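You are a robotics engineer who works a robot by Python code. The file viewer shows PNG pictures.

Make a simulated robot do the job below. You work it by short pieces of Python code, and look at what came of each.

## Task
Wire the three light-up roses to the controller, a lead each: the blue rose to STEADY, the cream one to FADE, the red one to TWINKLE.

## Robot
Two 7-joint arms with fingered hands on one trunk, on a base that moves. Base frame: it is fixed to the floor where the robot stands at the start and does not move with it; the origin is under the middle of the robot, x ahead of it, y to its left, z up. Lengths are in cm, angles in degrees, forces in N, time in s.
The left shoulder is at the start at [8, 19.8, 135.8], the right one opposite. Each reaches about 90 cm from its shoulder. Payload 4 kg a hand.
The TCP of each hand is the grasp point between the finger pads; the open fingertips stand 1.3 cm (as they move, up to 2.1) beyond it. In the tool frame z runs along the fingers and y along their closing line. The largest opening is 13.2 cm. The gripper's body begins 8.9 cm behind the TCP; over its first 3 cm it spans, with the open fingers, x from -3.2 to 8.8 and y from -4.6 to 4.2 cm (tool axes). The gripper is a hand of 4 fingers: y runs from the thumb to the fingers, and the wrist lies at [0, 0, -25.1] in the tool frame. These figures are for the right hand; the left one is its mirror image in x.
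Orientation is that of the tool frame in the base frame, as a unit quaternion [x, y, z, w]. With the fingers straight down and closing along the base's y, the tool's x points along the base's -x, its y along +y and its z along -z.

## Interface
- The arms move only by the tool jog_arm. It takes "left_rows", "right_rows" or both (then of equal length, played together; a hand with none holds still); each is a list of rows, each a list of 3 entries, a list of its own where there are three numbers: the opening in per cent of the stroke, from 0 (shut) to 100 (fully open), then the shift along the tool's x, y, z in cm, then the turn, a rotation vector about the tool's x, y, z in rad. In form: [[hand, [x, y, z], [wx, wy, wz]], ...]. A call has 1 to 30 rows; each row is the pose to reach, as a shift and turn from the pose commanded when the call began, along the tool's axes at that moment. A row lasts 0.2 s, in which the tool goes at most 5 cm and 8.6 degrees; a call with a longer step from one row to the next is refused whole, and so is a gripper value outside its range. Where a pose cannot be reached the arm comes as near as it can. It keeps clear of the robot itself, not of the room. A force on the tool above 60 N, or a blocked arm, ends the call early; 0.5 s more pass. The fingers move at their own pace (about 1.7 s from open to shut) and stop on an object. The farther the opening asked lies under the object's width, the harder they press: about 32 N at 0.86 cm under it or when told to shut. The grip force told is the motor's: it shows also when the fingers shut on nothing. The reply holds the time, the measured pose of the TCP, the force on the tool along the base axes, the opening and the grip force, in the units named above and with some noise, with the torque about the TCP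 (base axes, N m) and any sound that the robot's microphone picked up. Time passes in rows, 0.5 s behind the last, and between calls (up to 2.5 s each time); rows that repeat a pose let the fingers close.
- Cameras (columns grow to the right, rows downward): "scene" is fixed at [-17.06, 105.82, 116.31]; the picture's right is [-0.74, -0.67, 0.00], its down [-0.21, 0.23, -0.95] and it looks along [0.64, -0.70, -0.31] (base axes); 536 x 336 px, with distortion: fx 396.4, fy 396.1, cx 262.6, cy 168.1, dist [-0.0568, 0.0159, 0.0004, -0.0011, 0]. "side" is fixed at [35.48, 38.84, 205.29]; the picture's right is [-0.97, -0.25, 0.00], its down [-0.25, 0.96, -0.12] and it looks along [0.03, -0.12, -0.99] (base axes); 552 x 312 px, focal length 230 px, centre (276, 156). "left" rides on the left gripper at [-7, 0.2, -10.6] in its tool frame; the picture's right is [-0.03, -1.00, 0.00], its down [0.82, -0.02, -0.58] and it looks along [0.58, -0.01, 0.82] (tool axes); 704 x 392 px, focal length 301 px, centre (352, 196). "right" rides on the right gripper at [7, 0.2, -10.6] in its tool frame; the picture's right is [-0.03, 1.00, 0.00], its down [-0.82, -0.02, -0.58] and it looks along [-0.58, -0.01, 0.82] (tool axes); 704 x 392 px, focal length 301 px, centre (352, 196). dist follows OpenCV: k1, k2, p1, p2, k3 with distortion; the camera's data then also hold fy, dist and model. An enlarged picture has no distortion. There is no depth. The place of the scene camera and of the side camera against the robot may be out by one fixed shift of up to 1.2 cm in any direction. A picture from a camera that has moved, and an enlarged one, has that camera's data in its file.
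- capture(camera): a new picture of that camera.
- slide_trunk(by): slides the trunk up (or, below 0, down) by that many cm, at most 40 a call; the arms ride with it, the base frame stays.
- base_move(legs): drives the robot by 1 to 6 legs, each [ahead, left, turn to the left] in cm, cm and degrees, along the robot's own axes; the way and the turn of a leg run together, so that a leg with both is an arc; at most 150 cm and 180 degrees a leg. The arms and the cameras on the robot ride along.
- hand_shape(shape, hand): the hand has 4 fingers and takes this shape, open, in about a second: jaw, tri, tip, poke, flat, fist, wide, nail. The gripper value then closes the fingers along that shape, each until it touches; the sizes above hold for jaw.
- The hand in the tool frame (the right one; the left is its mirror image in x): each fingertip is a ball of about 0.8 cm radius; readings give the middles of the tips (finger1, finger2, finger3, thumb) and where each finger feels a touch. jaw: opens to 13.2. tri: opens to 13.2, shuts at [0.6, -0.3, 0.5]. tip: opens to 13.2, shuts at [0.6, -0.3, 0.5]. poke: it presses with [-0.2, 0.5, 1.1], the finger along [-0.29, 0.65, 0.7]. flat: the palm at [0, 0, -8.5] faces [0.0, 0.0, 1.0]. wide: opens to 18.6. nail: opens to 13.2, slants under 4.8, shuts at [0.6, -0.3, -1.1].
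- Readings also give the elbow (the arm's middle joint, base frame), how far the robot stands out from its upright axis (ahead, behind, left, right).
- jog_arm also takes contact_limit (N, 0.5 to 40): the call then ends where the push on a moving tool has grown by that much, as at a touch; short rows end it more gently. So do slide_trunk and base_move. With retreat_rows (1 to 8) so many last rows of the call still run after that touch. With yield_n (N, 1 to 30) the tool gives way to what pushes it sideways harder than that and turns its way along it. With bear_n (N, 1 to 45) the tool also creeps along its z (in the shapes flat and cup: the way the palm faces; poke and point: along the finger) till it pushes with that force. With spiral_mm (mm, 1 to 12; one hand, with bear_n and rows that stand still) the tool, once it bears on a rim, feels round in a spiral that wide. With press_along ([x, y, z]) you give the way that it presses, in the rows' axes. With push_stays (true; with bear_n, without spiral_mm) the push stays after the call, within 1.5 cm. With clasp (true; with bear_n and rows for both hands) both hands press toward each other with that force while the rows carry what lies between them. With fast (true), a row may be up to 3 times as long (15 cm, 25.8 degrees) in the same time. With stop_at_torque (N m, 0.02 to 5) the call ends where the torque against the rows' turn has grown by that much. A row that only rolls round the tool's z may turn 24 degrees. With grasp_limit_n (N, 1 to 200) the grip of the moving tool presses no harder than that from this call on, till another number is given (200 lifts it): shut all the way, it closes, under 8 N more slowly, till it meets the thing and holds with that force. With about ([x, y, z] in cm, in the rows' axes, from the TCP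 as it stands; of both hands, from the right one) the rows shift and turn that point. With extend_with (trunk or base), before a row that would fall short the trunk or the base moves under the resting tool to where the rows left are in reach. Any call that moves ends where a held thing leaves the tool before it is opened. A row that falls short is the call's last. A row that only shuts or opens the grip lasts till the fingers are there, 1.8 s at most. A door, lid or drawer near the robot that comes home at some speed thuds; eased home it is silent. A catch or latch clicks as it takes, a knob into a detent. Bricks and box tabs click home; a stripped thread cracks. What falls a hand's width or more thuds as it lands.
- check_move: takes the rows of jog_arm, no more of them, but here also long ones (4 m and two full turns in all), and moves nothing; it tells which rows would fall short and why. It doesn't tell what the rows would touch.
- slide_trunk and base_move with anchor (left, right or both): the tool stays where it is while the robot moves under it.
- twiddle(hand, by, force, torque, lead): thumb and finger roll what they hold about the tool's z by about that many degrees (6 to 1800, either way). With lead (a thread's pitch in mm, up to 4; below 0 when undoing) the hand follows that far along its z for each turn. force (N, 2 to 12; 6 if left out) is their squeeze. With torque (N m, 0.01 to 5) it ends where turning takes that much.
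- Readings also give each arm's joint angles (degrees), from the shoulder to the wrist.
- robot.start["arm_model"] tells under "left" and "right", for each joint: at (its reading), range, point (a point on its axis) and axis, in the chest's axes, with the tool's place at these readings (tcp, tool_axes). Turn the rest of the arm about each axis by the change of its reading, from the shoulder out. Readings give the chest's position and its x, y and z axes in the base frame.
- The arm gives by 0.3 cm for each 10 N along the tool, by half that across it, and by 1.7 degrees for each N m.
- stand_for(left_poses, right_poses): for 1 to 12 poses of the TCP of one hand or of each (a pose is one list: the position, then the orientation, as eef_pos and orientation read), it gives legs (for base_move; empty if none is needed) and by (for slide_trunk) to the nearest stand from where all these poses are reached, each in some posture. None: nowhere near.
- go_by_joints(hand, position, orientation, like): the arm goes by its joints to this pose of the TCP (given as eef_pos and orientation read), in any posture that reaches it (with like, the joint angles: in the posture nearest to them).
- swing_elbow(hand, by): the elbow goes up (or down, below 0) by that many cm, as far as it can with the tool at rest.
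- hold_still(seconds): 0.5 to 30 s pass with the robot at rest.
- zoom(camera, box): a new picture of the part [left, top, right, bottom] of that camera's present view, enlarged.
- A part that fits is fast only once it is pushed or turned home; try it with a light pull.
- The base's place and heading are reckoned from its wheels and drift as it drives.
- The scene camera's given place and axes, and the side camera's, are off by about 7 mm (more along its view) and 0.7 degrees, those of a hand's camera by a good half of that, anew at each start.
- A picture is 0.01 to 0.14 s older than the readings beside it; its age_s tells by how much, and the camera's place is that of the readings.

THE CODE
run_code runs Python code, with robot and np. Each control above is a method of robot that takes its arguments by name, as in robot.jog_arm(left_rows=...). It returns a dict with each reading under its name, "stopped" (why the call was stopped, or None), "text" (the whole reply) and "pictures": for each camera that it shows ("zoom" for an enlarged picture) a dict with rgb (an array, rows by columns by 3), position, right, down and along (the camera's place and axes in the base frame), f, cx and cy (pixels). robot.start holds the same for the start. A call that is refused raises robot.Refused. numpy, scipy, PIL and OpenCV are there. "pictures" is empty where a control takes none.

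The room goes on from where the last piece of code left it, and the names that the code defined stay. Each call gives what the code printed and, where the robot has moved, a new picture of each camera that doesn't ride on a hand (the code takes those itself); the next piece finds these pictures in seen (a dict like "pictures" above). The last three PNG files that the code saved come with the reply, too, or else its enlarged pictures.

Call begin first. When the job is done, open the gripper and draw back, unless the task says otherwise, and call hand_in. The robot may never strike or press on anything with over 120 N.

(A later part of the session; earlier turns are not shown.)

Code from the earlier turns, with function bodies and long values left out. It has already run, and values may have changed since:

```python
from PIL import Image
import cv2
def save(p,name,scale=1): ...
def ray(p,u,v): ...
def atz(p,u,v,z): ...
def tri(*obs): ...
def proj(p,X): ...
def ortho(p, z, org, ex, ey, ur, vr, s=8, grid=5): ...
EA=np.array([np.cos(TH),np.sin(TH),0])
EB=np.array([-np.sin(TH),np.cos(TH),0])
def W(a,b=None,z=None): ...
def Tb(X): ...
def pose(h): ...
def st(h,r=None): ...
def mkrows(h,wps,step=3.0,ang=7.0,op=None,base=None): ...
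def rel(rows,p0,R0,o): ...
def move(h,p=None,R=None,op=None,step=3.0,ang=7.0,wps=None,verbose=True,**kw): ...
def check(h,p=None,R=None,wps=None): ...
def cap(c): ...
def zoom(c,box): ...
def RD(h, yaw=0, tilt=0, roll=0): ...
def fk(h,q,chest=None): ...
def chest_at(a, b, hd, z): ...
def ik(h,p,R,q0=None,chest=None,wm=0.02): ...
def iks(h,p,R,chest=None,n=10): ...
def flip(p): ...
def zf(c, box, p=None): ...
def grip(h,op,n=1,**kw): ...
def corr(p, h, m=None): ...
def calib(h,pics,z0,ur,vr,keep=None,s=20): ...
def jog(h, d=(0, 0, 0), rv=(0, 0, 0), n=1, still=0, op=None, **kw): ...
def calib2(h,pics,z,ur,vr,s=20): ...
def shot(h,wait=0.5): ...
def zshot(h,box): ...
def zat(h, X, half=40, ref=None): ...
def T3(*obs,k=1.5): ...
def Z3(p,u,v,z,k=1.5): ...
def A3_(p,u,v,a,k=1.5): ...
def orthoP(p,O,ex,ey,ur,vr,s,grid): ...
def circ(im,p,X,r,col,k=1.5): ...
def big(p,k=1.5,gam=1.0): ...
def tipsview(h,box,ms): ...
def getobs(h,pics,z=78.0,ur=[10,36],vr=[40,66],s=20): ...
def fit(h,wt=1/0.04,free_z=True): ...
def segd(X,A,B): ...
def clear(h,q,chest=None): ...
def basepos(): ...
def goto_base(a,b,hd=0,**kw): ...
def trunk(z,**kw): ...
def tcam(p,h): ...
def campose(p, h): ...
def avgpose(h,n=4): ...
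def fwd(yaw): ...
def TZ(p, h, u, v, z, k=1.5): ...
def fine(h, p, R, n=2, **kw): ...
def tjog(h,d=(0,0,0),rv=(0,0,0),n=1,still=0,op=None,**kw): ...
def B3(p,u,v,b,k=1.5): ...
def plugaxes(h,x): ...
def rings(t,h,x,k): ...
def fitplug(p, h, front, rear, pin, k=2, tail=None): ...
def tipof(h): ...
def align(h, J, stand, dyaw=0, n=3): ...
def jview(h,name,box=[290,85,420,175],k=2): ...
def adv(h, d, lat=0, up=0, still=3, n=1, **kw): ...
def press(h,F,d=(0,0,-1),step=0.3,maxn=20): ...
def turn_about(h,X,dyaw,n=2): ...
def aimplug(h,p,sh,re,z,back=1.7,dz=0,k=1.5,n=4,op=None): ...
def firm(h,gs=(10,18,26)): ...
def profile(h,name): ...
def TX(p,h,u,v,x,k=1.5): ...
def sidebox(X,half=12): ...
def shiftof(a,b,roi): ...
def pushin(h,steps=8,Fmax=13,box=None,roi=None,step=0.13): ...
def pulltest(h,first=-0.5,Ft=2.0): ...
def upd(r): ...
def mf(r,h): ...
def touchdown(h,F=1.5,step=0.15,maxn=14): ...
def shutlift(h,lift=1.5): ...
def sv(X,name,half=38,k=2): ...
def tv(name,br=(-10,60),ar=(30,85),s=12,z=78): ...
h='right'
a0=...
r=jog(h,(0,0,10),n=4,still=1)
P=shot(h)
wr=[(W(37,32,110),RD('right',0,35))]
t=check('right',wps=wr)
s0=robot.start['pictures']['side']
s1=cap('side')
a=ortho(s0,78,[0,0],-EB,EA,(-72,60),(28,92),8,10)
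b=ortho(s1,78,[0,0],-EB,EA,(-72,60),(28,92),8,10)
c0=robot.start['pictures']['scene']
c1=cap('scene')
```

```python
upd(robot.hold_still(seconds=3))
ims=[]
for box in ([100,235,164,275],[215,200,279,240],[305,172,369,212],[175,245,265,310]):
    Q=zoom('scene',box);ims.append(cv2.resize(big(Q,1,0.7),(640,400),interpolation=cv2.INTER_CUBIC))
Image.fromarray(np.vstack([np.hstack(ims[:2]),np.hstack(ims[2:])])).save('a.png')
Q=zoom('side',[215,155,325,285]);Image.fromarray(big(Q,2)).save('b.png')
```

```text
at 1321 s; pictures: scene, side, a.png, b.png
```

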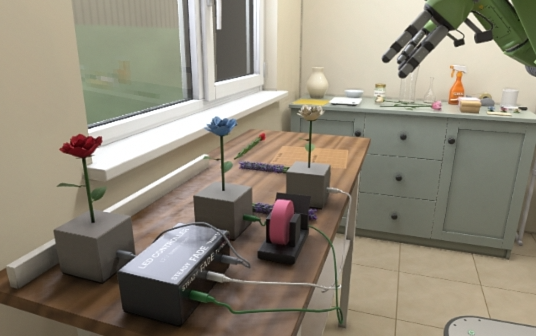

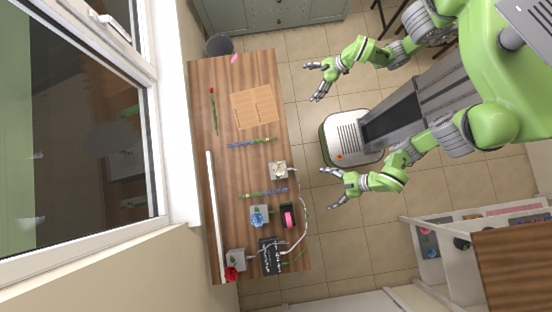

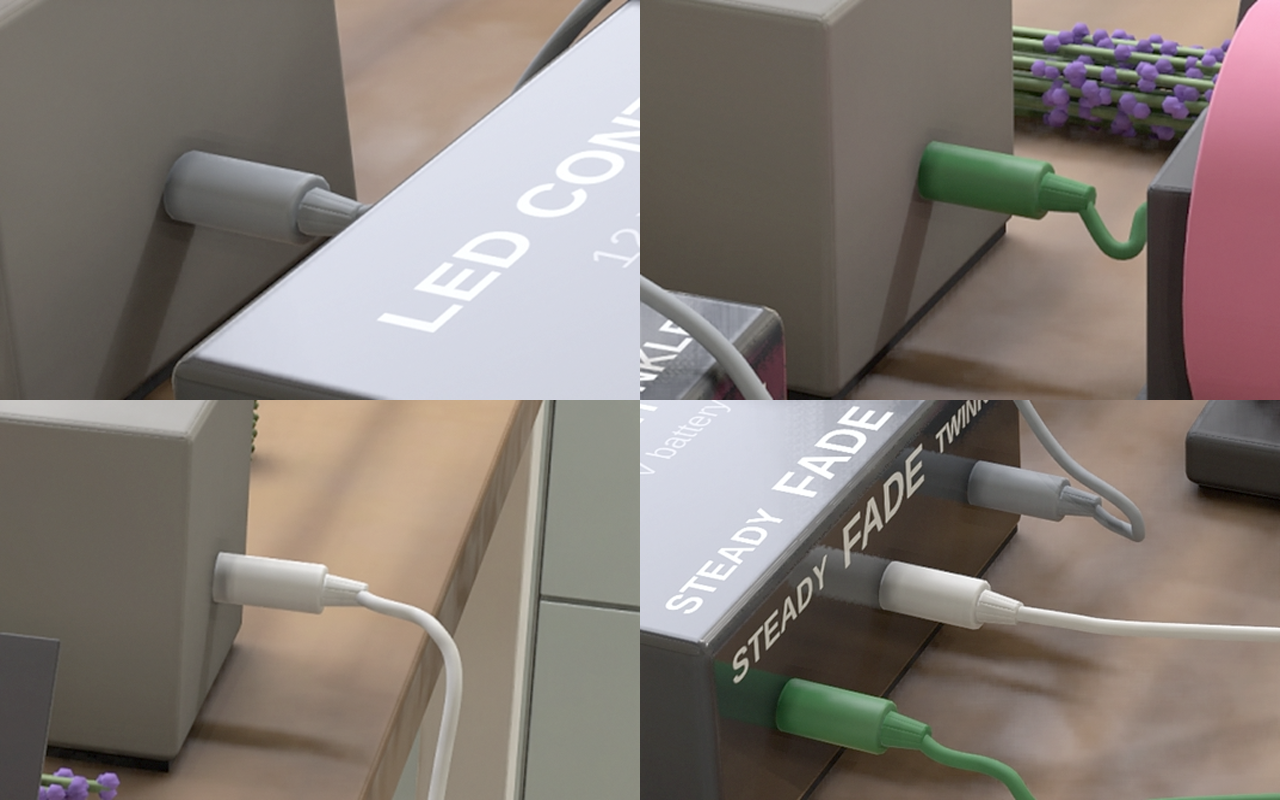

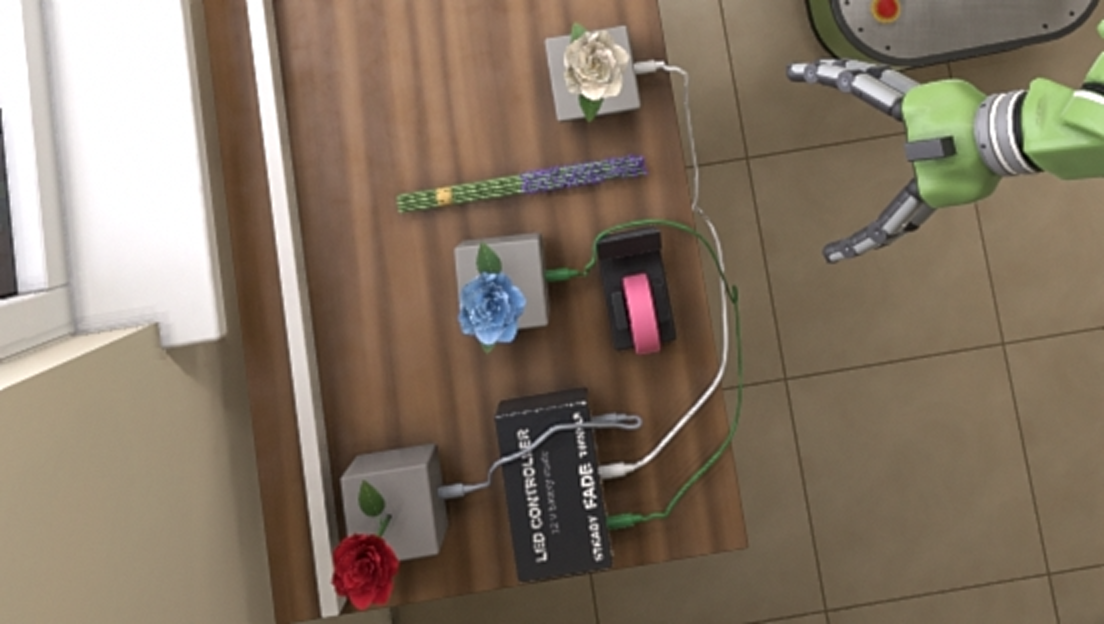

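Request:
hand_in()

```text
Handed in.
```

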